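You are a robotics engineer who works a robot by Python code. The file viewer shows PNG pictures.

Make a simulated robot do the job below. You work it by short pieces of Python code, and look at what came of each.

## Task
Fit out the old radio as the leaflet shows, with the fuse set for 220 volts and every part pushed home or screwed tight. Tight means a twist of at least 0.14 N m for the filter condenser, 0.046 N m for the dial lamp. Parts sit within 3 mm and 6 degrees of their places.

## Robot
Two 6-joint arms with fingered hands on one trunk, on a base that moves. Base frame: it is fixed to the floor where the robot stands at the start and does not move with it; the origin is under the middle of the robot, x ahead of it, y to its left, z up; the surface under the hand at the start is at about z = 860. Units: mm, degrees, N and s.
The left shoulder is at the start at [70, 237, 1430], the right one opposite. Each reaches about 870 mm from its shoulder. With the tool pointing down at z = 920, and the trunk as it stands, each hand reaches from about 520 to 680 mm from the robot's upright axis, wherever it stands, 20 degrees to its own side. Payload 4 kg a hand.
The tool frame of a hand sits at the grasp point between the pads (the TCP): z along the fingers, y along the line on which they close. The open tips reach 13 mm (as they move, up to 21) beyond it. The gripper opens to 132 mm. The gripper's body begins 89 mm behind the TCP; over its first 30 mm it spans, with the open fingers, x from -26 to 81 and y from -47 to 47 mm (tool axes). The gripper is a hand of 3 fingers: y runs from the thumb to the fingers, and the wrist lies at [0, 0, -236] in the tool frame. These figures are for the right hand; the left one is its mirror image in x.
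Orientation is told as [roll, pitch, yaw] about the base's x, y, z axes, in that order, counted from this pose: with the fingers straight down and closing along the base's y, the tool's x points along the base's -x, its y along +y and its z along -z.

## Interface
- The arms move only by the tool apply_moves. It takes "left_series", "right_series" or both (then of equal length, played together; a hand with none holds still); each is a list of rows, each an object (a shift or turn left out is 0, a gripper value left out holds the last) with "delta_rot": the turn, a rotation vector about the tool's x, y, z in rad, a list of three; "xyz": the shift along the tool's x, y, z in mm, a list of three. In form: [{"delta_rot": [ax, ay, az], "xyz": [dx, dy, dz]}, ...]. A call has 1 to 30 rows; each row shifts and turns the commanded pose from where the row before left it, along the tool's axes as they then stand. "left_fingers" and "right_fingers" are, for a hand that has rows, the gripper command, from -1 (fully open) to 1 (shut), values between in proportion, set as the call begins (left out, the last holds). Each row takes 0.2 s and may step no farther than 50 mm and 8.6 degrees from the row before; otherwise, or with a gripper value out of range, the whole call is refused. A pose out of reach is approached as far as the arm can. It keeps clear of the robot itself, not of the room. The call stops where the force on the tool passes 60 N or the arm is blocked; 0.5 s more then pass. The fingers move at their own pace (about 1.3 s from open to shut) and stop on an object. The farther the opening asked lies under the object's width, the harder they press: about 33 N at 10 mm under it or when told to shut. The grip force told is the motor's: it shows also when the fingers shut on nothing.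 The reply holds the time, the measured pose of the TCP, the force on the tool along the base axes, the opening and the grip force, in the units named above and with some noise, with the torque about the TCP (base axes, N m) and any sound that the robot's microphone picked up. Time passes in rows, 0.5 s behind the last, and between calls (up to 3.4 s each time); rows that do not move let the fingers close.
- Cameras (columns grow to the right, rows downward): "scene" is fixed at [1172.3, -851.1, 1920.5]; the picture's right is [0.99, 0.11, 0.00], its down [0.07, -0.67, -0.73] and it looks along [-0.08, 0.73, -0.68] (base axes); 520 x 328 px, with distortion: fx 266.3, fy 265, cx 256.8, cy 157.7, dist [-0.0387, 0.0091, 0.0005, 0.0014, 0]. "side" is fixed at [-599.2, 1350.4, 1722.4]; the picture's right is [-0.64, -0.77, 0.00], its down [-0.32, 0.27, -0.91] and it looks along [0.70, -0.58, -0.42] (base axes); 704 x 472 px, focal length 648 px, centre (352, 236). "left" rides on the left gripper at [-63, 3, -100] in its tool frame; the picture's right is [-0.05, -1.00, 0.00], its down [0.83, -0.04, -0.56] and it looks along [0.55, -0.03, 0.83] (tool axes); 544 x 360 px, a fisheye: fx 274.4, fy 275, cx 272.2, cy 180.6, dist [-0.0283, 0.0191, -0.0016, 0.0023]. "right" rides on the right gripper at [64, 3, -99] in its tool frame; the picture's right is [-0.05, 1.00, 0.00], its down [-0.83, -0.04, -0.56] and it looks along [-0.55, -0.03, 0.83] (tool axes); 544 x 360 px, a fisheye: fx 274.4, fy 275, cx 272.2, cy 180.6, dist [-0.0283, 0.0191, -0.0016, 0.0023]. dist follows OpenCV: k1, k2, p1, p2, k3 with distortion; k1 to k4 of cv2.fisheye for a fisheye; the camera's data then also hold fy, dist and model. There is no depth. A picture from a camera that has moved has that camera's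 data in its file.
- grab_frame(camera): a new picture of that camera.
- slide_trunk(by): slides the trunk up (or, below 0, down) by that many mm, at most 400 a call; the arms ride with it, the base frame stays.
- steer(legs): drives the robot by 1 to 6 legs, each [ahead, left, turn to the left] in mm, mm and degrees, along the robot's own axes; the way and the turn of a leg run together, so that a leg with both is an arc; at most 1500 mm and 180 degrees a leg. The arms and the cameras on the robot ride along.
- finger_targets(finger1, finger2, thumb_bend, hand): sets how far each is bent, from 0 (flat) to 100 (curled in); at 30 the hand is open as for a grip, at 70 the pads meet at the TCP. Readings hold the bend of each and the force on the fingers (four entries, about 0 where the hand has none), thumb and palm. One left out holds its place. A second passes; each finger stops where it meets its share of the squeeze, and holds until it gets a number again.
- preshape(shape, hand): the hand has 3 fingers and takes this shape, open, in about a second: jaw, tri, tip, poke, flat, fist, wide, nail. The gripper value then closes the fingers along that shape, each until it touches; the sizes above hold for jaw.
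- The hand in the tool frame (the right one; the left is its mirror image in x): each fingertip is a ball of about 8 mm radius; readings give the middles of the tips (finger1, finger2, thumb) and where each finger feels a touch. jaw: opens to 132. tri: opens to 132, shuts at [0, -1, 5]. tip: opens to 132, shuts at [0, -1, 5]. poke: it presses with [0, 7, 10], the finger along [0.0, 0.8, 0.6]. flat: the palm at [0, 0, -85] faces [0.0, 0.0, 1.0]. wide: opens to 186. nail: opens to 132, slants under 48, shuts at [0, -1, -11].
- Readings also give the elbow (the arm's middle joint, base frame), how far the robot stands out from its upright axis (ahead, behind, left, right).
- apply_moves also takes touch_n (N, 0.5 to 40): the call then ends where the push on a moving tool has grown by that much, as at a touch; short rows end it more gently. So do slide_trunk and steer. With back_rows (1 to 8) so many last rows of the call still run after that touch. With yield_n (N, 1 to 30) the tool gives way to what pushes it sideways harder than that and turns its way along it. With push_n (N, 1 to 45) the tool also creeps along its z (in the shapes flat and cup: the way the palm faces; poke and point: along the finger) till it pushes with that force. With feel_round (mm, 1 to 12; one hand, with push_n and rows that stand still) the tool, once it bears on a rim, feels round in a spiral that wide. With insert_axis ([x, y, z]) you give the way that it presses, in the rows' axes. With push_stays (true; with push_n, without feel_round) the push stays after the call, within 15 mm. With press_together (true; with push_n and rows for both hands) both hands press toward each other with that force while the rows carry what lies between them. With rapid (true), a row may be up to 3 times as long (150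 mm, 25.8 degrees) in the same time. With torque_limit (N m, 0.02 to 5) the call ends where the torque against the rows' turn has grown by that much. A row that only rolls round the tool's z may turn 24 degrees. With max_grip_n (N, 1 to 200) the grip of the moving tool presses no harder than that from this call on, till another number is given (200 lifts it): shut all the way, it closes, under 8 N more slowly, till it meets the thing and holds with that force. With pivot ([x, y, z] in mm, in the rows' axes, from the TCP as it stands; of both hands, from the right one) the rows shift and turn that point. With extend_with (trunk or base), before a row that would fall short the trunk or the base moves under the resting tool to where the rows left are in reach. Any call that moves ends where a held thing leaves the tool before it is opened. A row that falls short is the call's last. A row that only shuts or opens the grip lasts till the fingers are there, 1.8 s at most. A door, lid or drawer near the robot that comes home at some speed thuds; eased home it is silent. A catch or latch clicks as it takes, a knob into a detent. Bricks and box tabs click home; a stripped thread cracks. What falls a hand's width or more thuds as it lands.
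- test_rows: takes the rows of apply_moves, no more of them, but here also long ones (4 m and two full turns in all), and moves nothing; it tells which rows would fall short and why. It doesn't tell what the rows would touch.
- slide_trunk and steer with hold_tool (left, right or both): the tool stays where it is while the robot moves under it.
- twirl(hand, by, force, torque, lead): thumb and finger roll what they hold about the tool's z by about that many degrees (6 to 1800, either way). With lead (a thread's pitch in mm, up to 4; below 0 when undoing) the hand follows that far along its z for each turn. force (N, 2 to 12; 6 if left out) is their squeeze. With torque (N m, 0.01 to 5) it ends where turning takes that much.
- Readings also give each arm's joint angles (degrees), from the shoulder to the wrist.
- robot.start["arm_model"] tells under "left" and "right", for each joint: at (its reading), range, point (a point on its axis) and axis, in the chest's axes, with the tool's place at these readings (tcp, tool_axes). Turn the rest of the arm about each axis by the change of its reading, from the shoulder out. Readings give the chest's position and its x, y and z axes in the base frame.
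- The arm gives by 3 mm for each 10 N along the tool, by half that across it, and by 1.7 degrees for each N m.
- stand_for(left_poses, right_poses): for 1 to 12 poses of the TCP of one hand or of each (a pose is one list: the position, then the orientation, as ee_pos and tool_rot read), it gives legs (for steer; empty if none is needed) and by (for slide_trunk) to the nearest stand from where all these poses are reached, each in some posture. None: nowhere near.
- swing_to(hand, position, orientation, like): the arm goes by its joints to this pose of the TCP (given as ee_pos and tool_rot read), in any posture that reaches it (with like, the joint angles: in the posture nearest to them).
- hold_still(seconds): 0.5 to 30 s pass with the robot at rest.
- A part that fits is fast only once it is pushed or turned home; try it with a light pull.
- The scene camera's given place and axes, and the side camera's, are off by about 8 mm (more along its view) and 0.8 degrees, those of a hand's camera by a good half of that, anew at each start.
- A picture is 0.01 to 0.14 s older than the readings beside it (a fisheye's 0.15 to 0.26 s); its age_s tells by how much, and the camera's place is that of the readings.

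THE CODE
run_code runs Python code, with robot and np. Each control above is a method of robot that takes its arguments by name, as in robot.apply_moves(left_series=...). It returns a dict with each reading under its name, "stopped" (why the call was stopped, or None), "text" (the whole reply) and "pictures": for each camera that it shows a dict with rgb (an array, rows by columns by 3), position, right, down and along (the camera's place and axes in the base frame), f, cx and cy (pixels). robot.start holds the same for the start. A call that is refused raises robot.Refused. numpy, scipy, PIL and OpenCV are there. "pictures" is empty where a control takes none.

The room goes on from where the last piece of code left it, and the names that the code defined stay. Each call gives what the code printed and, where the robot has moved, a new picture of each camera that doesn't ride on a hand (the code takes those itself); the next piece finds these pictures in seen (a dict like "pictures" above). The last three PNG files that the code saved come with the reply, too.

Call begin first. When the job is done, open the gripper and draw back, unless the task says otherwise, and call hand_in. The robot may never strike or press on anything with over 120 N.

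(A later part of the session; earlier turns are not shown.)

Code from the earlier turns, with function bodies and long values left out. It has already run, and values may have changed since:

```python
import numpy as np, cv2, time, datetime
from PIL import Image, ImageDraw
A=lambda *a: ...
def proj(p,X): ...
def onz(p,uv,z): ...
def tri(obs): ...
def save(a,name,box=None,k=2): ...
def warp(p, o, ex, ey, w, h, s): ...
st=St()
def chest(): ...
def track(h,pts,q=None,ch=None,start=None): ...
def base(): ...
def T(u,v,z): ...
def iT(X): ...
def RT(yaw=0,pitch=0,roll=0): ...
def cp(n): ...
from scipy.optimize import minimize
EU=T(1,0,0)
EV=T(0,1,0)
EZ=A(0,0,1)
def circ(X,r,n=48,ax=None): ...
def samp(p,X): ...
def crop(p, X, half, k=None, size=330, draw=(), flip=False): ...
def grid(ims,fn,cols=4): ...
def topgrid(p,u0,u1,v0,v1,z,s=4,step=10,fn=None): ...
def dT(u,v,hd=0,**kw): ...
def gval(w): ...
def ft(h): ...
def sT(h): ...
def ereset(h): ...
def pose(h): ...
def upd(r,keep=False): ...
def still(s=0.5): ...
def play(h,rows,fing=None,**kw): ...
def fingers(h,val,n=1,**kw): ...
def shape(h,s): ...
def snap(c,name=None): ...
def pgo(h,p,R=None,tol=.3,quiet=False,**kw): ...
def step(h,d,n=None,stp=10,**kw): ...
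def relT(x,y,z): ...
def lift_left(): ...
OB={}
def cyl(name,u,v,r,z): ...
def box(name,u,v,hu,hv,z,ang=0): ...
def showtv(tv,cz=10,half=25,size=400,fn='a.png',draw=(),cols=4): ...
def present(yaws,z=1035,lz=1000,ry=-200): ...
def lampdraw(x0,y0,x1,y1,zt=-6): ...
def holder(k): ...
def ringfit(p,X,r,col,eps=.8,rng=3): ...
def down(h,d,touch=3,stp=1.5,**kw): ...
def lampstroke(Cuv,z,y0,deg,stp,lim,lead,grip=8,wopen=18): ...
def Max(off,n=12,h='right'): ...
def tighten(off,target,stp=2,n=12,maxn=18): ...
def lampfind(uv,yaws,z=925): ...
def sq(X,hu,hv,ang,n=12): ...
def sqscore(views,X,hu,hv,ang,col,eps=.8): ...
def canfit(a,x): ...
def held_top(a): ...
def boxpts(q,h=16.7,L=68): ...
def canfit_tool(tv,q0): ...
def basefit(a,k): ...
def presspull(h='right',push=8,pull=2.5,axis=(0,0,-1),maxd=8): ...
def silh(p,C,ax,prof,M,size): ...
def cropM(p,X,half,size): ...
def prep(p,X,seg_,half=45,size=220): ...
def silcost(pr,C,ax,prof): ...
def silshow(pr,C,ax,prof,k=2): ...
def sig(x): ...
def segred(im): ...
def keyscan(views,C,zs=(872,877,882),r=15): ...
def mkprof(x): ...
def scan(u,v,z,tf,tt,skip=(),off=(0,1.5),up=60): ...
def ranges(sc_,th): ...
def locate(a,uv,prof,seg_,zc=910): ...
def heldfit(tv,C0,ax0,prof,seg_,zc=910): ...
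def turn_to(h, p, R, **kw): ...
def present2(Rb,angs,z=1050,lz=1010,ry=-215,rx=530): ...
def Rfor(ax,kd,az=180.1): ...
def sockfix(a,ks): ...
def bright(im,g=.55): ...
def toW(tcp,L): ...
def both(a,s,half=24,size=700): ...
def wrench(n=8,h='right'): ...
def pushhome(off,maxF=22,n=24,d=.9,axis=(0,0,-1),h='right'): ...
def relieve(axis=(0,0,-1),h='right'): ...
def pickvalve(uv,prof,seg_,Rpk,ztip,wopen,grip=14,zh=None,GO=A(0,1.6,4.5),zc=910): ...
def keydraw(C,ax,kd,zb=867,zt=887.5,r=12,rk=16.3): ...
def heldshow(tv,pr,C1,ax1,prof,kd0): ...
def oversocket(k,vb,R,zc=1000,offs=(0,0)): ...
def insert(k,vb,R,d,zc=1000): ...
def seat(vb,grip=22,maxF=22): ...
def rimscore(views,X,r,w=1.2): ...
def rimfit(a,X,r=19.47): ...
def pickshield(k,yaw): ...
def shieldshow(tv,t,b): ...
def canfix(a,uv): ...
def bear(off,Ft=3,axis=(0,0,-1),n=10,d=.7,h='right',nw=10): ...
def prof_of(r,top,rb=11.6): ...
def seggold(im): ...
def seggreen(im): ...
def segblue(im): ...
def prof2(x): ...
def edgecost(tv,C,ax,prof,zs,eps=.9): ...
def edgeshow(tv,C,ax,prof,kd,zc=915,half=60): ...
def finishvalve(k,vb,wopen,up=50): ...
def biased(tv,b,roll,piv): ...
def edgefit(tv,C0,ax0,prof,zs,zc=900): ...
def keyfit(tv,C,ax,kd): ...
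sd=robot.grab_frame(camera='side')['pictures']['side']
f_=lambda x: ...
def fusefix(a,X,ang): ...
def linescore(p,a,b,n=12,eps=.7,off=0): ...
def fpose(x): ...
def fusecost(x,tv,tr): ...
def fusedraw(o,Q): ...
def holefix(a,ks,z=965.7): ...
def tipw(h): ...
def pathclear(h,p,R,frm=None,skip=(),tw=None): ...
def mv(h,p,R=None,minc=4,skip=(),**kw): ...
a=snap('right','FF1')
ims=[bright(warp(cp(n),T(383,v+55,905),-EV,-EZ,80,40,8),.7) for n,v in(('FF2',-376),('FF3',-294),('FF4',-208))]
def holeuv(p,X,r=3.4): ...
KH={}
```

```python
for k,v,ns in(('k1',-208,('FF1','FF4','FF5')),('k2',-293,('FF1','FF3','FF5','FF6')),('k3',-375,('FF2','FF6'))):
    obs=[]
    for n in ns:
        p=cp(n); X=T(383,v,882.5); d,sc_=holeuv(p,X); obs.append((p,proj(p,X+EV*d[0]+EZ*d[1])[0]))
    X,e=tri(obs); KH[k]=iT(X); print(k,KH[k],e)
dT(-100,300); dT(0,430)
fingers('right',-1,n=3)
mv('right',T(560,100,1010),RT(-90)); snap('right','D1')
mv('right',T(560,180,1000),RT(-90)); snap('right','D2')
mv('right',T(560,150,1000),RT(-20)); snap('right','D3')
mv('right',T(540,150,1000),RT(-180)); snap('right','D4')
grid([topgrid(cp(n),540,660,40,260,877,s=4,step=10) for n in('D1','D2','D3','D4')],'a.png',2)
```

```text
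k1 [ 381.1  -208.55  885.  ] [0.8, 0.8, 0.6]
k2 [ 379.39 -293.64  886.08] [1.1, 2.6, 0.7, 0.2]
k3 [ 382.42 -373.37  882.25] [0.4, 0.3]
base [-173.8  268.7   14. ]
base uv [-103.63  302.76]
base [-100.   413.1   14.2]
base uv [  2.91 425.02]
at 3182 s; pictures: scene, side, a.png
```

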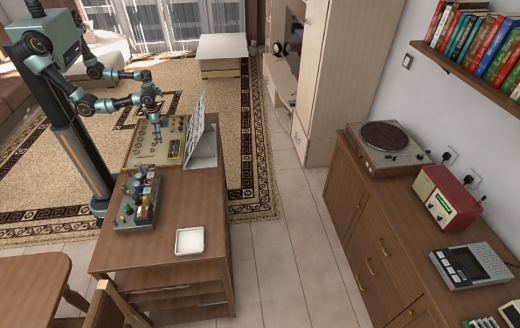

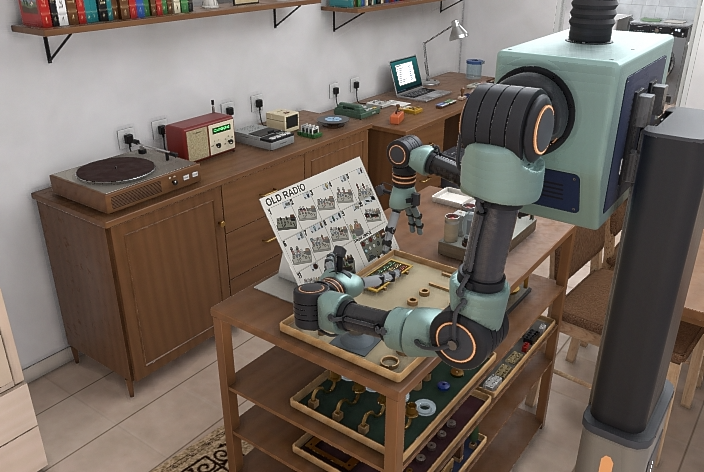

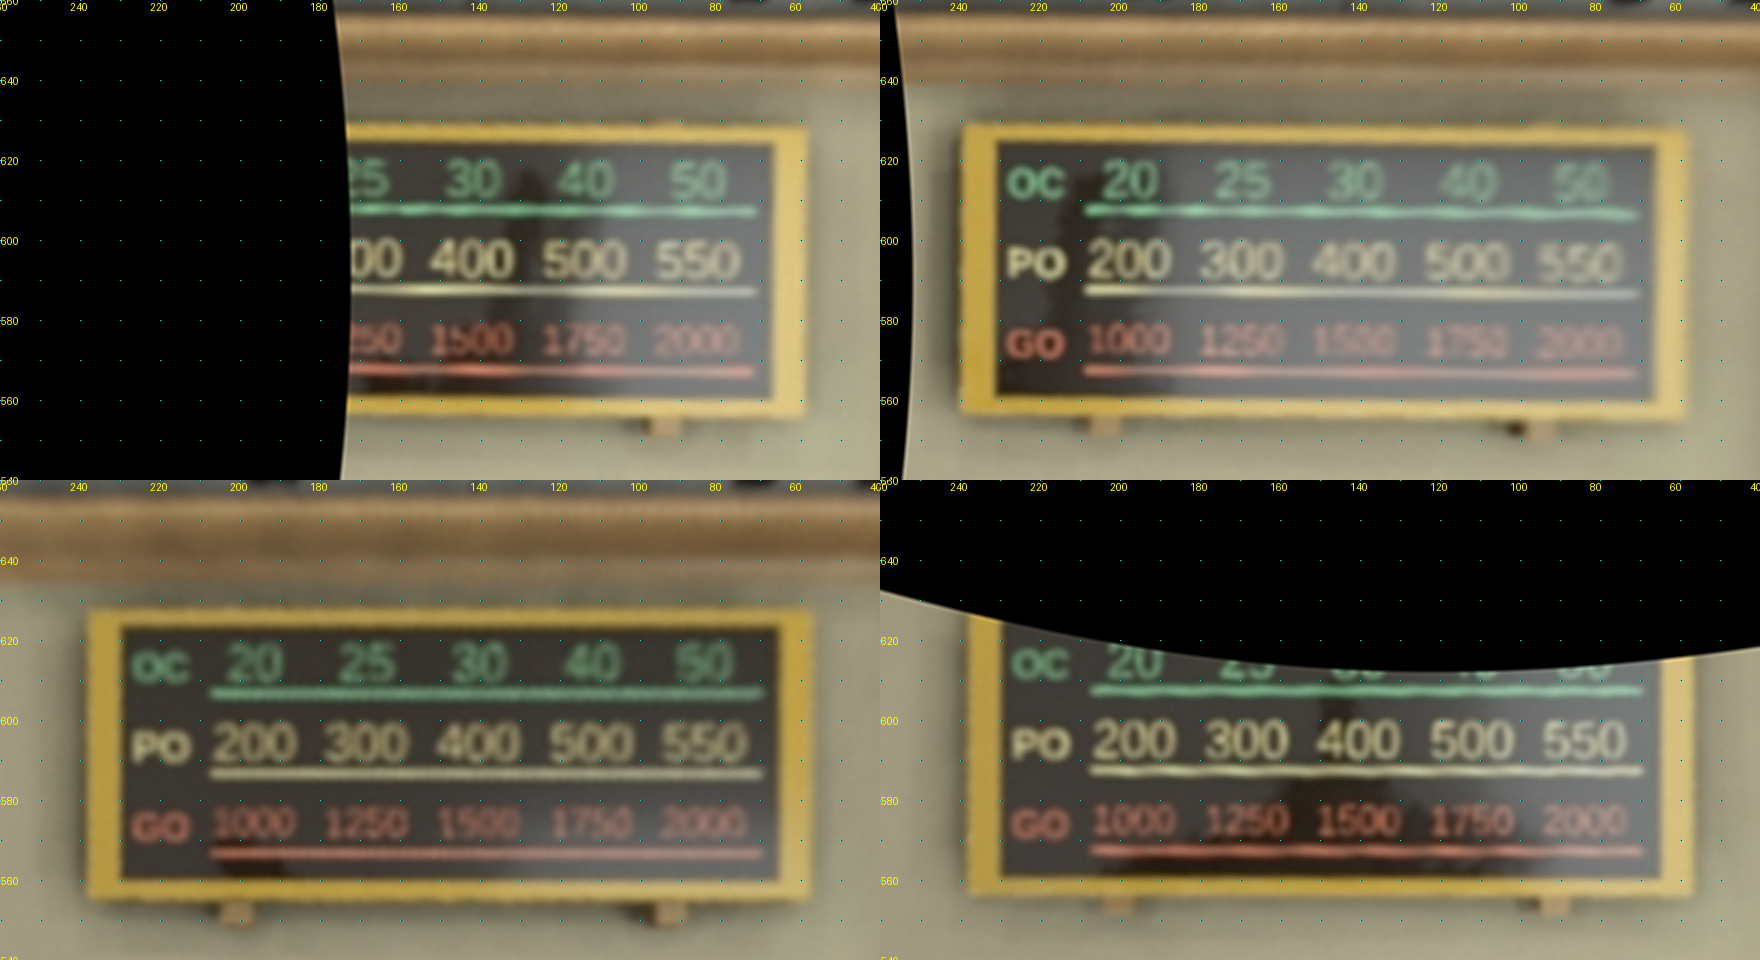

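```python
YL=A(.6,.5,-1.1)
vs=[cp(n) for n in('D2','D3','D4','D1')]
def rect_in(views,x,hu,hv):  # dark panel inside the yellow frame
    return sqscore(views,T(x[0],x[1],x[2]),hu,hv,x[3],-YL)
x0=A(592.5,147.5,877,0,32,82.3); f_=lambda x:-rect_in(vs,x,x[4],x[5])
xd=minimize(f_,x0,method='Nelder-Mead',options=dict(initial_simplex=x0+np.vstack([np.zeros(6),np.eye(6)]),xatol=.02)).x; print(xd)
x0=A(xd[0],xd[1],36,90.5); xo=minimize(lambda x:-sqscore(vs,T(x[0],x[1],xd[2]),x[2],x[3],xd[3],YL),x0,method='Nelder-Mead',options=dict(initial_simplex=x0+np.vstack([np.zeros(4),np.eye(4)]),xatol=.02)).x; print(xo)
mv('right',T(500,130,1040),RT(-90))
OB['rimB']=('b',649,255,3,248,889,0)
mv('left',T(500,470,960),RT(-80,-75)); sT('left'); l=snap('left','LD1')
save(l,'b.png',k=2.5)
dr=[sq(T(xo[0],xo[1],xd[2]),xo[2],xo[3],xd[3]),np.vstack([circ(T(488.9,351.9,910.4),20)])]
grid([crop(l,T(590,235,875),60,size=700,draw=dr),crop(l,T(488.9,351.9,890),60,size=700,draw=dr)],'a.png',2)
```

```text
[592.71 147.75 874.53  -0.21  32.15  83.07]
[592.52 147.85  36.62  91.17]
left t 3189.5 uvz [500.6 470.5 960.4] rpy [ -0. -75. -80.] F [0.5 0.4 0.2] M [0.012, -0.034, 0.03] w 131.6 g 0.1 q [ 17   3   0  45  83 -76 -26]
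at 3190 s; pictures: scene, side, b.png, a.png
```

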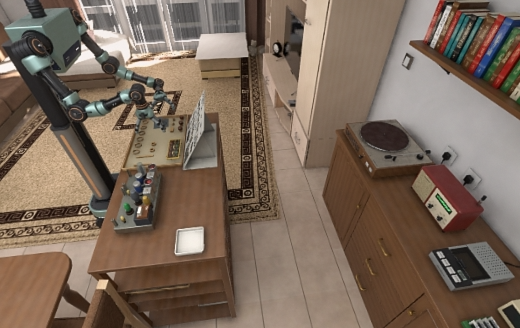

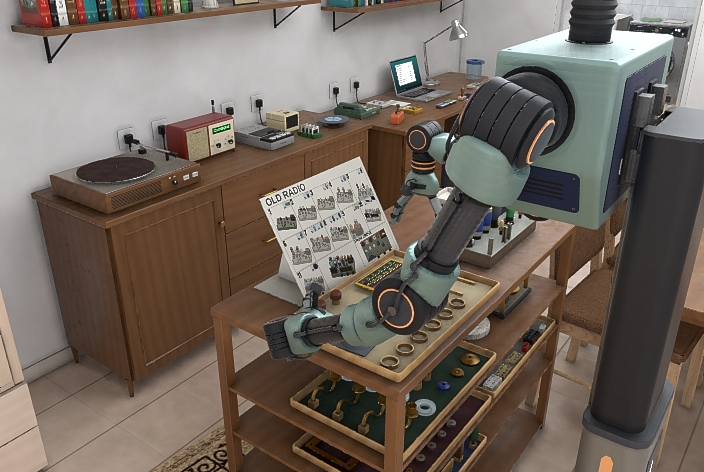

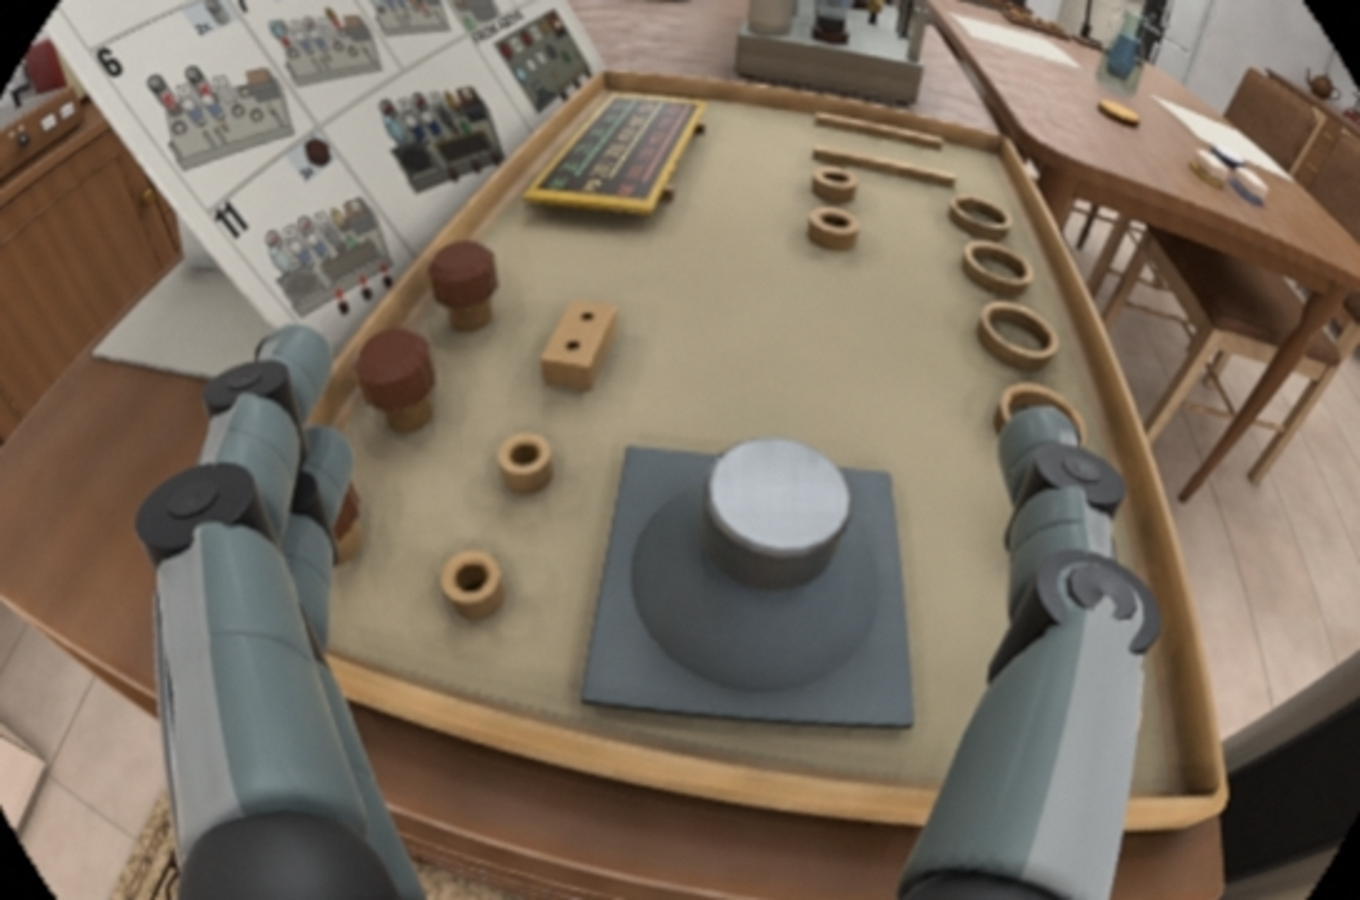

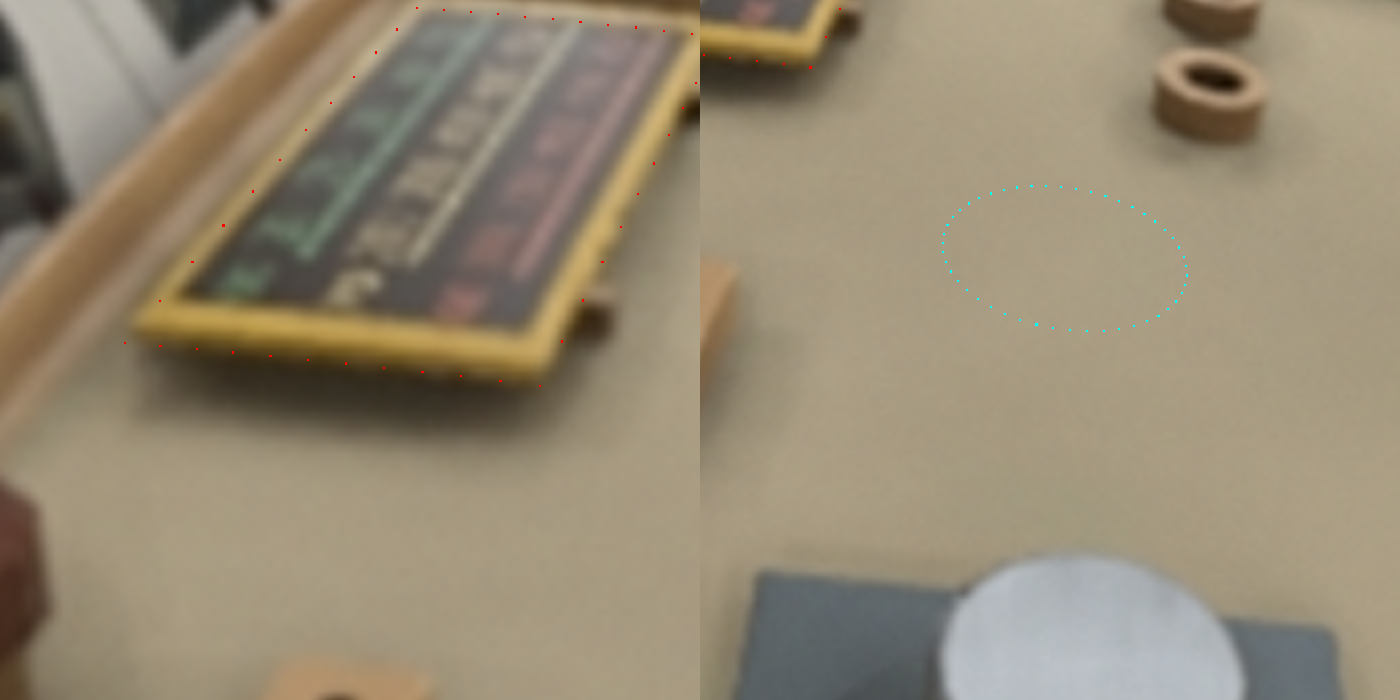

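```python
print('mag',iT(onz(l,(779/2.5,494/2.5),910.4)),'corners',[iT(onz(l,A(c)/2.5,869)).round(1) for c in((627,448),(890,473),(912,722),(584,700))])
print('fuse holder',iT(onz(l,(580/2.5,331/2.5),879)),'knobs',iT(onz(l,(463/2.5,263/2.5),898)),iT(onz(l,(395/2.5,355/2.5),898)))
sd2=robot.grab_frame(camera='side')['pictures']['side']; sc2=robot.grab_frame(camera='scene')['pictures']['scene']
ims=[topgrid(cp(n),400,660,250,510,869,s=2.3,step=20) for n in('U3','U8','LD1')]
ims+=[topgrid(p,400,660,250,510,869,s=2.3,step=20) for p in(robot.start['pictures']['side'],sd,sd2)]
grid(ims,'a.png',3)
```

```text
mag [476.83 437.59 910.4 ] corners [array([528.7, 395.5, 869. ]), array([433.6, 385.2, 869. ]), array([425.1, 479.2, 869. ]), array([518.6, 489.2, 869. ])]
fuse holder [560.   347.86 879.  ] knobs [614.35 336.77 898.  ] [614.44 396.85 898.  ]
at 3190 s; pictures: a.png
```

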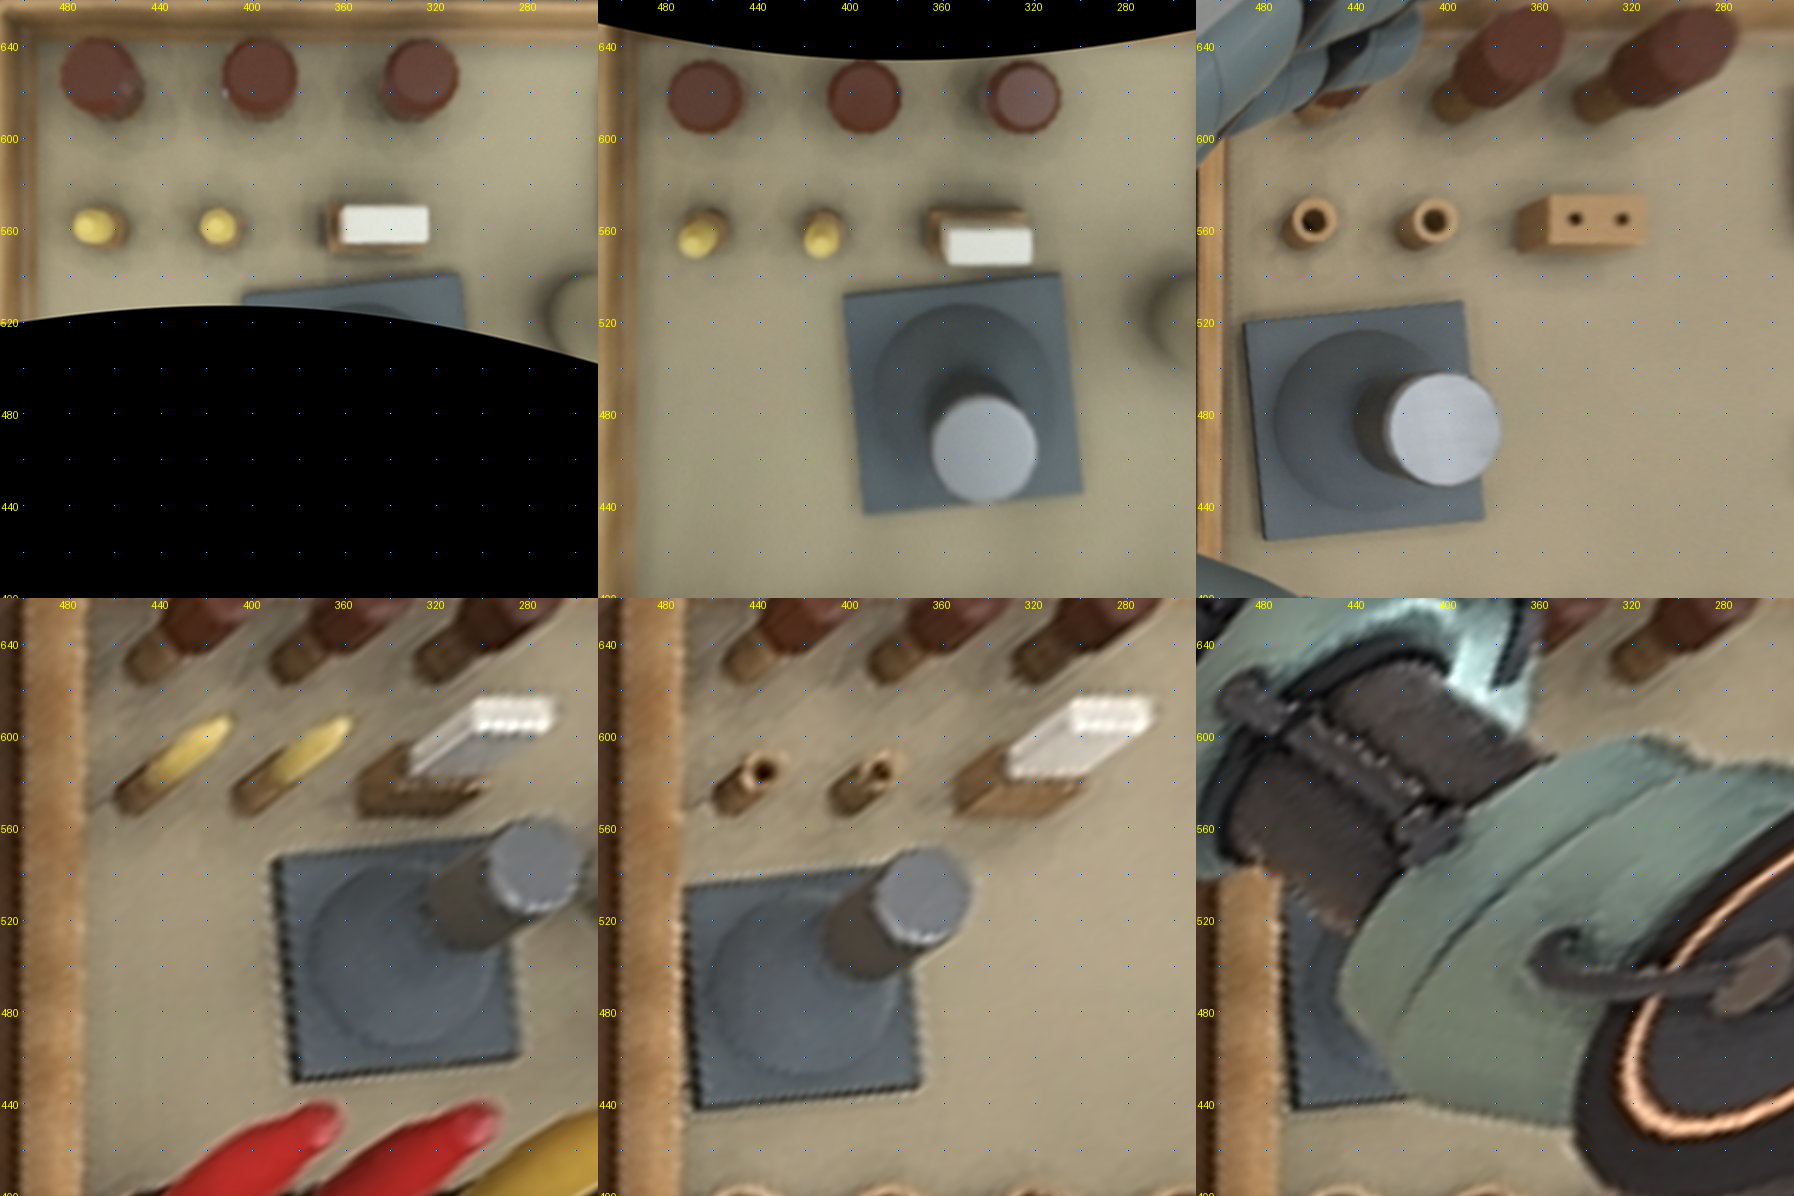

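```python
ims=[];L=[]
for n in st.pics:
    p=st.pics[n]
    if 'hand' not in p: continue
    q=cp(n); X=T(482,395,880); c=proj(q,X)[0]; d=X-q['position']
    if 0<c[0]<544 and 0<c[1]<360 and d@q['along']>0 and np.linalg.norm(d)<650:
        im=Image.fromarray(warp(q,T(580,510,875),-EV,-EU,240,200,1.2)); ImageDraw.Draw(im).text((3,3),'%s t=%d'%(n,p['r']['t']),fill='red'); ims.append(np.array(im)); L.append((n,int(p['r']['t'])))
print(L); grid(ims[-30:],'a.png',6)
```

```text
[('T1', 96), ('T2', 99), ('T3', 101), ('T4', 104), ('T6', 112), ('T7', 114), ('Lhjaw', 128), ('Lhtri', 132), ('Lhtip', 136), ('Lhnail', 139), ('Lg1', 151), ('Lg3', 192), ('Lg4', 341), ('U1', 583), ('U2', 587), ('U5', 594), ('U6', 597), ('U7', 603), ('U8', 605), ('LU1', 612), ('V1', 637), ('V2', 641), ('V3', 648), ('V4', 658), ('V5', 662), ('LV5', 662), ('Y3', 1868), ('Y4', 1872), ('Y5', 1874), ('Y6', 1879), ('LY1', 1885), ('G1', 2423), ('G2', 2424), ('G3', 2700), ('G4', 2702), ('D4', 3181), ('LD1', 3189)]
at 3190 s; pictures: a.png
```

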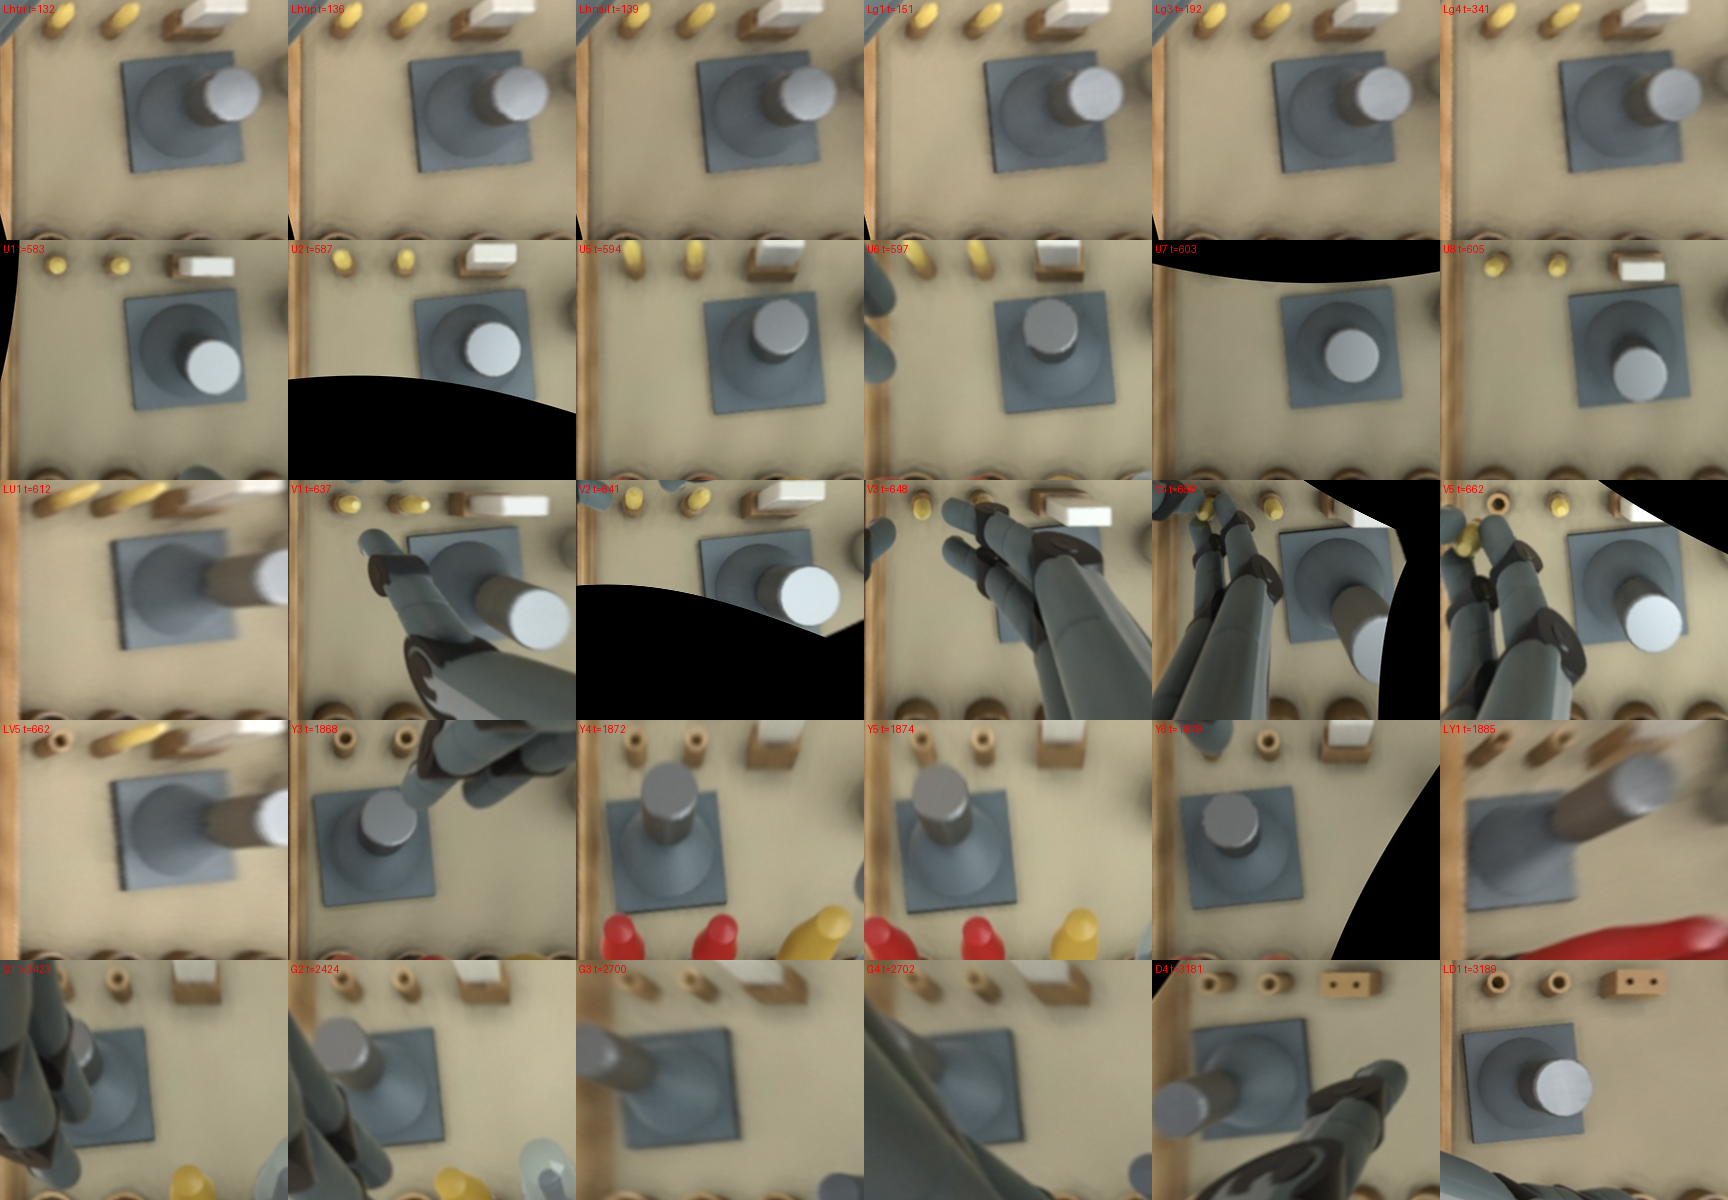

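```python
cyl('mag',476.8,437.5,20.5,911); box('spk',476.5,437.3,48,48,870,-5.5)
vs=[cp(n) for n in('D2','D3','D4','D1','LD1')]
x0=A(592.5,147.5,877.5,0,32,82.3); xd=minimize(lambda x:-rect_in(vs,x,x[4],x[5]),x0,method='Nelder-Mead',options=dict(initial_simplex=x0+np.vstack([np.zeros(6),np.eye(6)]),xatol=.02)).x; print(xd)
mv('left',T(500,450,1020),RT(-80,-72))
fingers('right',gval(10),n=3); R=RT(-90)
mv('right',T(594,148,930),R); mv('right',T(594,148,898),R)
r=down('right',12,2,.8); ft('right')
```

```text
[592.36 148.   876.73  -0.22  31.74  82.3 ]
STOPPED: stopped in row 8 (right hand): the force on the tool changed by as much as was asked; the commanded pose now lies on the row's line, as far along as the tool got
  !! stopped in row 8 (right hand): the force on the tool changed by as much as was asked; the commanded pose now lies on the row's line, as far along as the tool got
right t 3202.1 uvz [594.6 148.1 891.4] rpy [  0.   0. -90.] F [ 0.2 -0.4  0.4] M [-0.012, 0.034, 0.02] w 10.7 g 0.2 q [ 44   4   0  23   4 -67  -4]
  meanF [-0.1   0.05  0.21]
 w 10.7 g 0.2 tips [[11.9, 13.8, 4.5], [-11.6, 12.9, 5.0], [-0.7, -13.9, 4.2]] ff [0.1, 0.0, 0.0, 0.0, 0.0, 0.0] {}
at 3202 s; pictures: scene, side
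```

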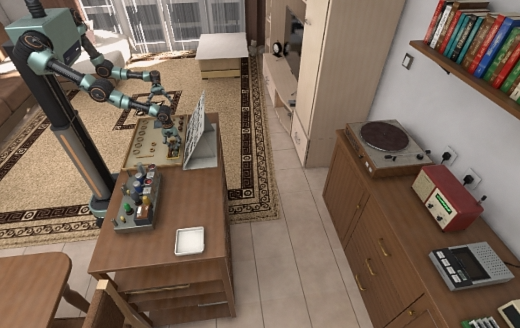

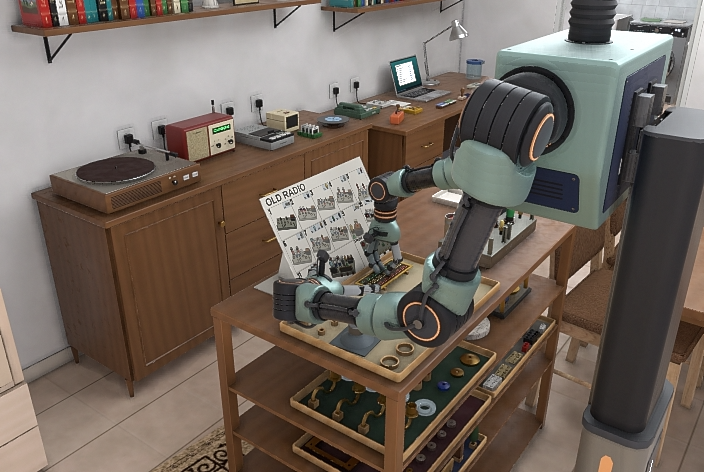

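```python
play('right',[{'xyz':[0,0,0]}]*4,push_n=3); sT('right')
r=step('right',(-22,0,0),stp=1.5,push_n=3); sT('right'); ft('right')
step('right',(0,0,12),stp=3); fingers('right',gval(100),n=1); step('right',(0,0,60),stp=12); still(1); ereset('right')
mv('right',T(560,170,985),RT(-90)); a=snap('right','D5')
def dialfix(a,c,z=877.5):
    f_=lambda x:-rect_in([a],(x[0],x[1],z,x[2]),31.6,82.1)
    g=min((f_((c[0]+i,c[1]+j,0)),c[0]+i,c[1]+j) for i in range(-24,25,2) for j in range(-6,7,2))
    x0=A(g[1],g[2],0); return minimize(f_,x0,method='Nelder-Mead',options=dict(initial_simplex=x0+np.vstack([np.zeros(3),np.eye(3)]),xatol=.02)).x
xd=dialfix(a,(580,148)); print(xd)
topgrid(a,520,660,40,260,877.5,s=5,step=10,fn='a.png');
```

```text
right t 3203.0 uvz [596.1 148.7 891.1] rpy [  0.    0.1 -90.2] F [-1.2  0.2  2.8] M [-0.019, 0.087, 0.0] w 10.8 g 0.1 q [ 45   4   0  21   3 -66  -4]
right t 3206.5 uvz [572.3 148.5 892.4] rpy [  0.1   0.1 -90.2] F [-0.3 -0.9  1.1] M [-0.032, -0.044, 0.0] w 11.4 g 0.0 q [ 34   4   0  40   4 -74  -3]
 w 11.4 g 0.0 tips [[11.9, 13.8, 4.5], [-11.6, 12.9, 5.0], [0.5, -16.0, 4.3]] ff [0.4, 1.3, 0.0, 0.1, 0.1, 0.1] {'right_touch': [[10.2, 10.7, 13.1], [-12.0, 10.6, 13.7], None]}
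[591.85 148.79   0.05]
at 3214 s; pictures: scene, side, a.png
```

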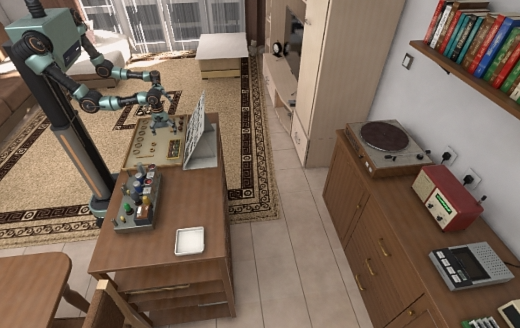

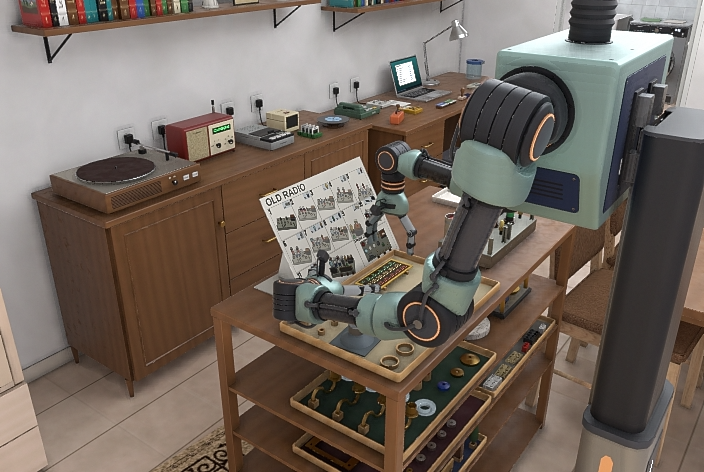

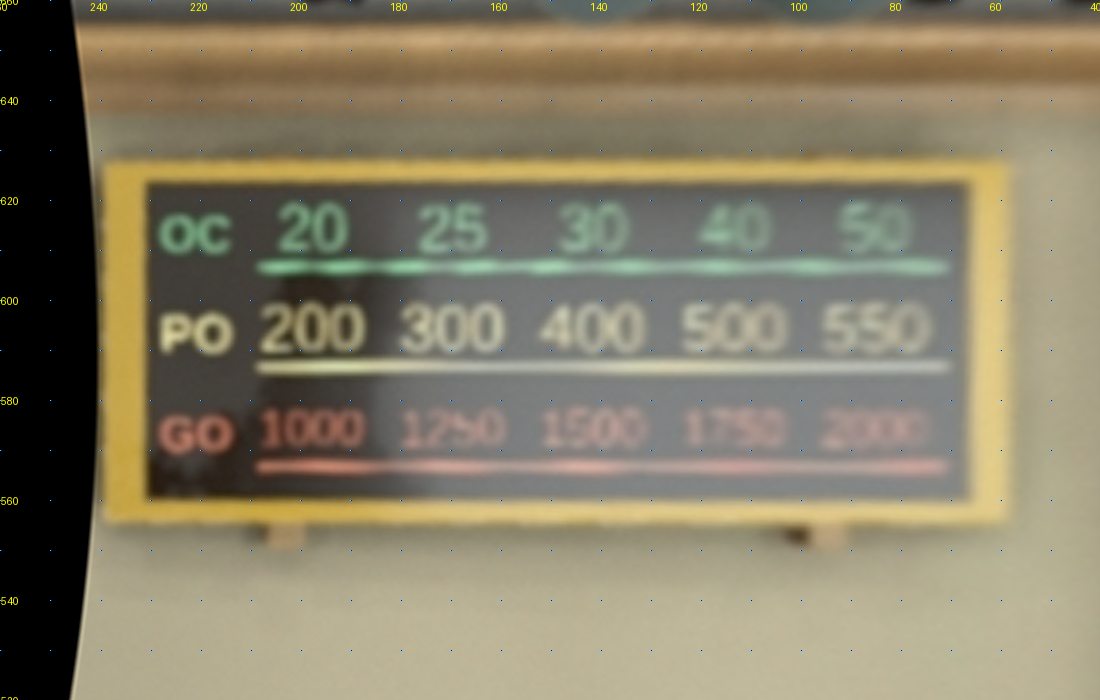

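```python
mv('left',T(480,470,1075),RT(-80,-72)); mv('right',T(560,150,1030),RT(-90))
upd(robot.slide_trunk(by=-60)); sT('right'); sT('left')
fingers('right',gval(10),n=5); R=RT(-90)
mv('right',T(596,148,925),R); mv('right',T(596,148,896),R)
r=down('right',10,2,.8)
play('right',[{'xyz':[0,0,0]}]*6,push_n=7); sT('right')
for i in range(4):
    r=step('right',(-2,0,0),stp=.7,push_n=7); sT('right')
ft('right')
a=snap('right'); print(dialfix(a,(585,148))); save(a,'a.png')
```

```text
right t 3219.4 uvz [560.4 149.9 970.2] rpy [  0.    0.2 -90.1] F [ 0.6 -1.  -0.9] M [-0.017, -0.027, -0.03] w 98.0 g 0.1 q [  27    6    0   76    6 -103   -1]
left t 3219.4 uvz [ 478.5  469.4 1016.8] rpy [  0.7 -72.  -80.4] F [-0.5 -0.3  0.3] M [-0.027, 0.017, 0.02] w 131.6 g 0.1 q [  4   4   0  87  75 -81   3]
STOPPED: stopped in row 6 (right hand): the force on the tool changed by as much as was asked; the commanded pose now lies on the row's line, as far along as the tool got
  !! stopped in row 6 (right hand): the force on the tool changed by as much as was asked; the commanded pose now lies on the row's line, as far along as the tool got
right t 3229.2 uvz [596.  148.3 893.3] rpy [  0.   0. -90.] F [-0.1  1.4 -0.2] M [-0.012, -0.007, 0.01] w 9.4 g 0.1 q [ 36   5   0  48   4 -84  -3]
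  meanF [0.11 0.01 0.5 ]
right t 3230.6 uvz [595.7 148.9 892.5] rpy [  0.    0.  -90.2] F [-2.1 -0.3  7. ] M [0.002, 0.092, -0.04] w 10.2 g 0.0 q [ 36   5   0  47   4 -84  -3]
right t 3231.6 uvz [596.2 147.2 893. ] rpy [  0.2   0.  -90. ] F [-0.2 -0.4  6.4] M [-0.007, 0.012, 0.02] w 9.8 g 0.0 q [ 36   5   0  49   4 -84  -3]
right t 3232.6 uvz [591.5 148.3 891.7] rpy [  0.2   0.  -90. ] F [ 1.9 -1.1  5.4] M [-0.002, -0.01, 0.03] w 9.0 g 0.0 q [ 35   5   0  50   4 -84  -3]
right t 3233.5 uvz [589.5 148.  891.6] rpy [  0.2   0.1 -90. ] F [1.4 0.2 7.1] M [-0.019, -0.036, -0.03] w 12.1 g 0.1 q [ 34   5   0  50   4 -85  -3]
right t 3234.6 uvz [585.6 147.2 891. ] rpy [ -0.1   0.1 -90.1] F [-2.  -0.4  6.4] M [0.024, 0.056, 0.0] w 10.2 g 2.4 q [ 34   5   0  51   4 -85  -3]
 w 10.2 g 2.4 tips [[12.1, 8.8, 4.4], [-11.9, 9.3, 3.5], [0.1, -10.2, 1.5]] ff [0.8, 0.4, 0.1, 0.1, 5.3, 0.0] {'right_touch': [[11.3, 6.6, 12.5], [-13.2, 6.2, 13.0], [-1.2, -10.2, 13.4]]}
[591.28 146.69  -0.03]
at 3235 s; pictures: scene, side, a.png
```

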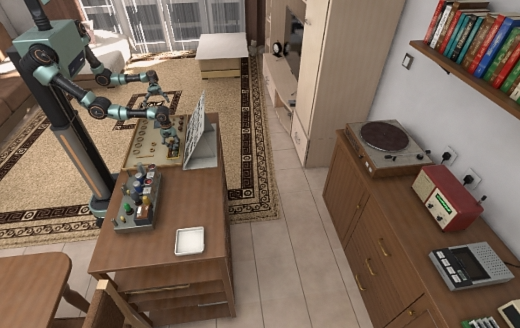

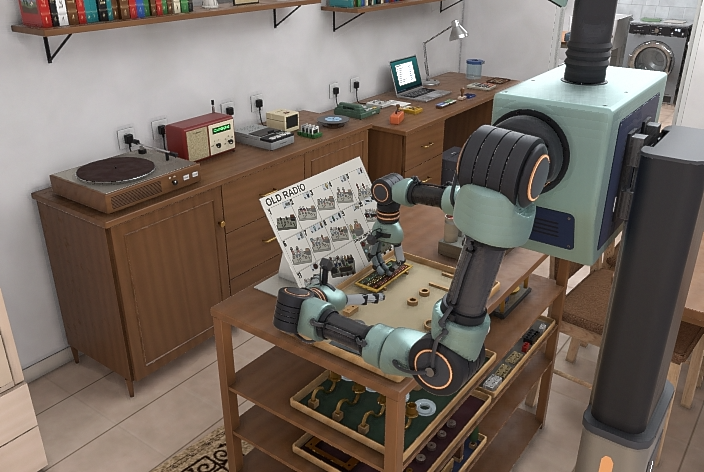

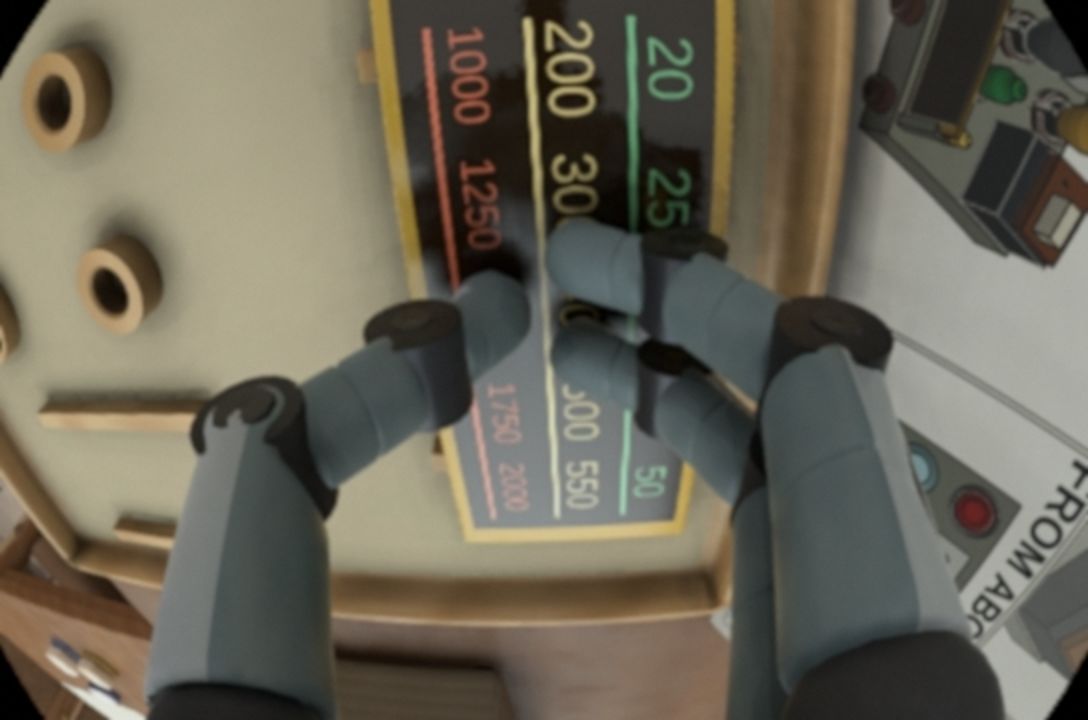

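```python
step('right',(0,0,15),stp=3); fingers('right',gval(60),n=3); ereset('right')
mv('right',T(500,205,985),RT(-90)); mv('left',T(500,385,945),RT(-88,-88)); sT('left')
ims=[]
def sideview(tag):
    still(.6); l=snap('left'); tp,tR=pose('right'); print(tag,st.r['right_width'],st.r['right_bend'],st.r['right_fingertips'])
    w=warp(l,tp+tR@A(12,120,-80),-tR[:,1],tR[:,2],240,110,3.5); im=Image.fromarray(w); d=ImageDraw.Draw(im)
    for y in range(-120,121,10):
        for z in range(-80,31,10): d.point([(120-y)*3.5,(z+80)*3.5],fill='red' if y%50 else 'blue')
    d.text((3,3),tag,fill='red'); ims.append(np.array(im))
fingers('right',gval(80),n=5); sideview('jaw80')
fingers('right',-1,n=5); sideview('jaw132')
shape('right','wide'); sideview('wide')
fingers('right',-.75,n=5); sideview('wide -.75')
grid(ims,'a.png',2)
```

```text
left t 3243.2 uvz [499.8 385.3 945.8] rpy [ -0.1 -88.  -88. ] F [-0.3  1.6  0.3] M [0.005, 0.019, 0.02] w 131.6 g 0.1 q [ 33  -4   0  18  88 -83 -40]
jaw80 78.5 [46.0, 46.0, 47.0] [[12.4, 47.1, 5.0], [-12.5, 47.5, 4.8], [0.5, -49.4, 4.4]]
jaw132 131.8 [30.0, 30.0, 23.0] [[11.3, 74.4, 4.6], [-11.4, 74.3, 6.3], [-0.3, -76.1, 4.9]]
wide 184.9 [3.0, 2.0, 0.0] [[12.1, 101.5, -11.7], [-12.0, 102.2, -12.4], [0.1, -101.3, -14.6]]
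wide -.75 165.3 [16.0, 15.0, 4.0] [[11.3, 88.7, -4.7], [-12.2, 89.9, -4.9], [-0.1, -89.4, -6.3]]
at 3252 s; pictures: scene, side, a.png
```

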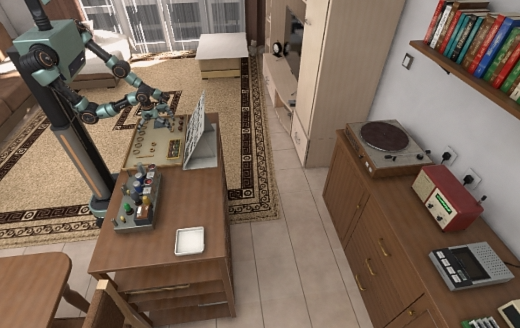

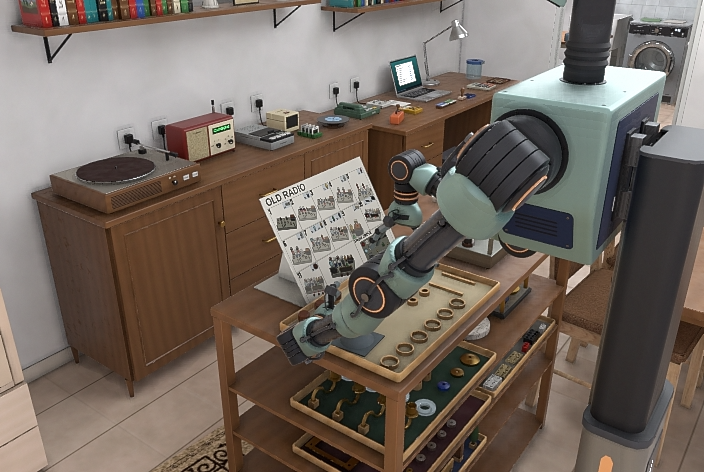

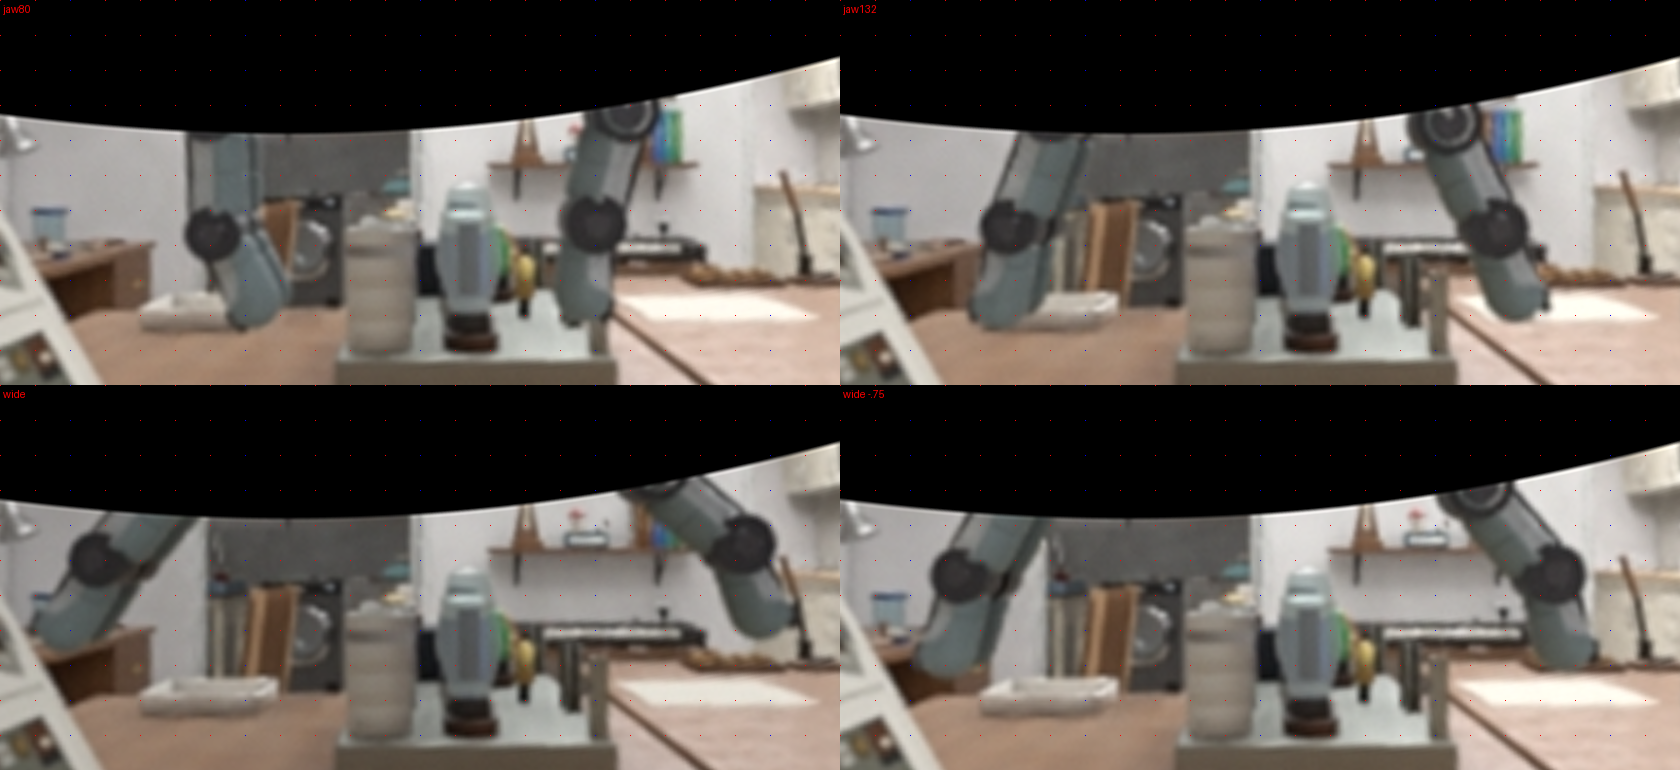

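```python
shape('right','jaw'); fingers('right',gval(20),n=5)
mv('left',T(480,450,1010),RT(-80,-72))
mv('right',T(560,148,970),RT(-120)); mv('right',T(612,130,940),RT(-120)); a=snap('right','D6'); print(iT(a['position']))
mv('right',T(560,130,940),RT(-120)); a2=snap('right','D7'); print(iT(a2['position']))
mv('right',T(520,130,940),RT(-90)); a3=snap('right','D8'); print(iT(a3['position']))
grid([topgrid(p,610,675,130,180,877.5,s=11,step=5) for p in(a,a2,a3)],'a.png',3)
```

```text
[ 643.8   176.32 1039.25]
[ 591.57  175.92 1038.95]
[ 524.75  185.87 1039.74]
at 3268 s; pictures: scene, side, a.png
```

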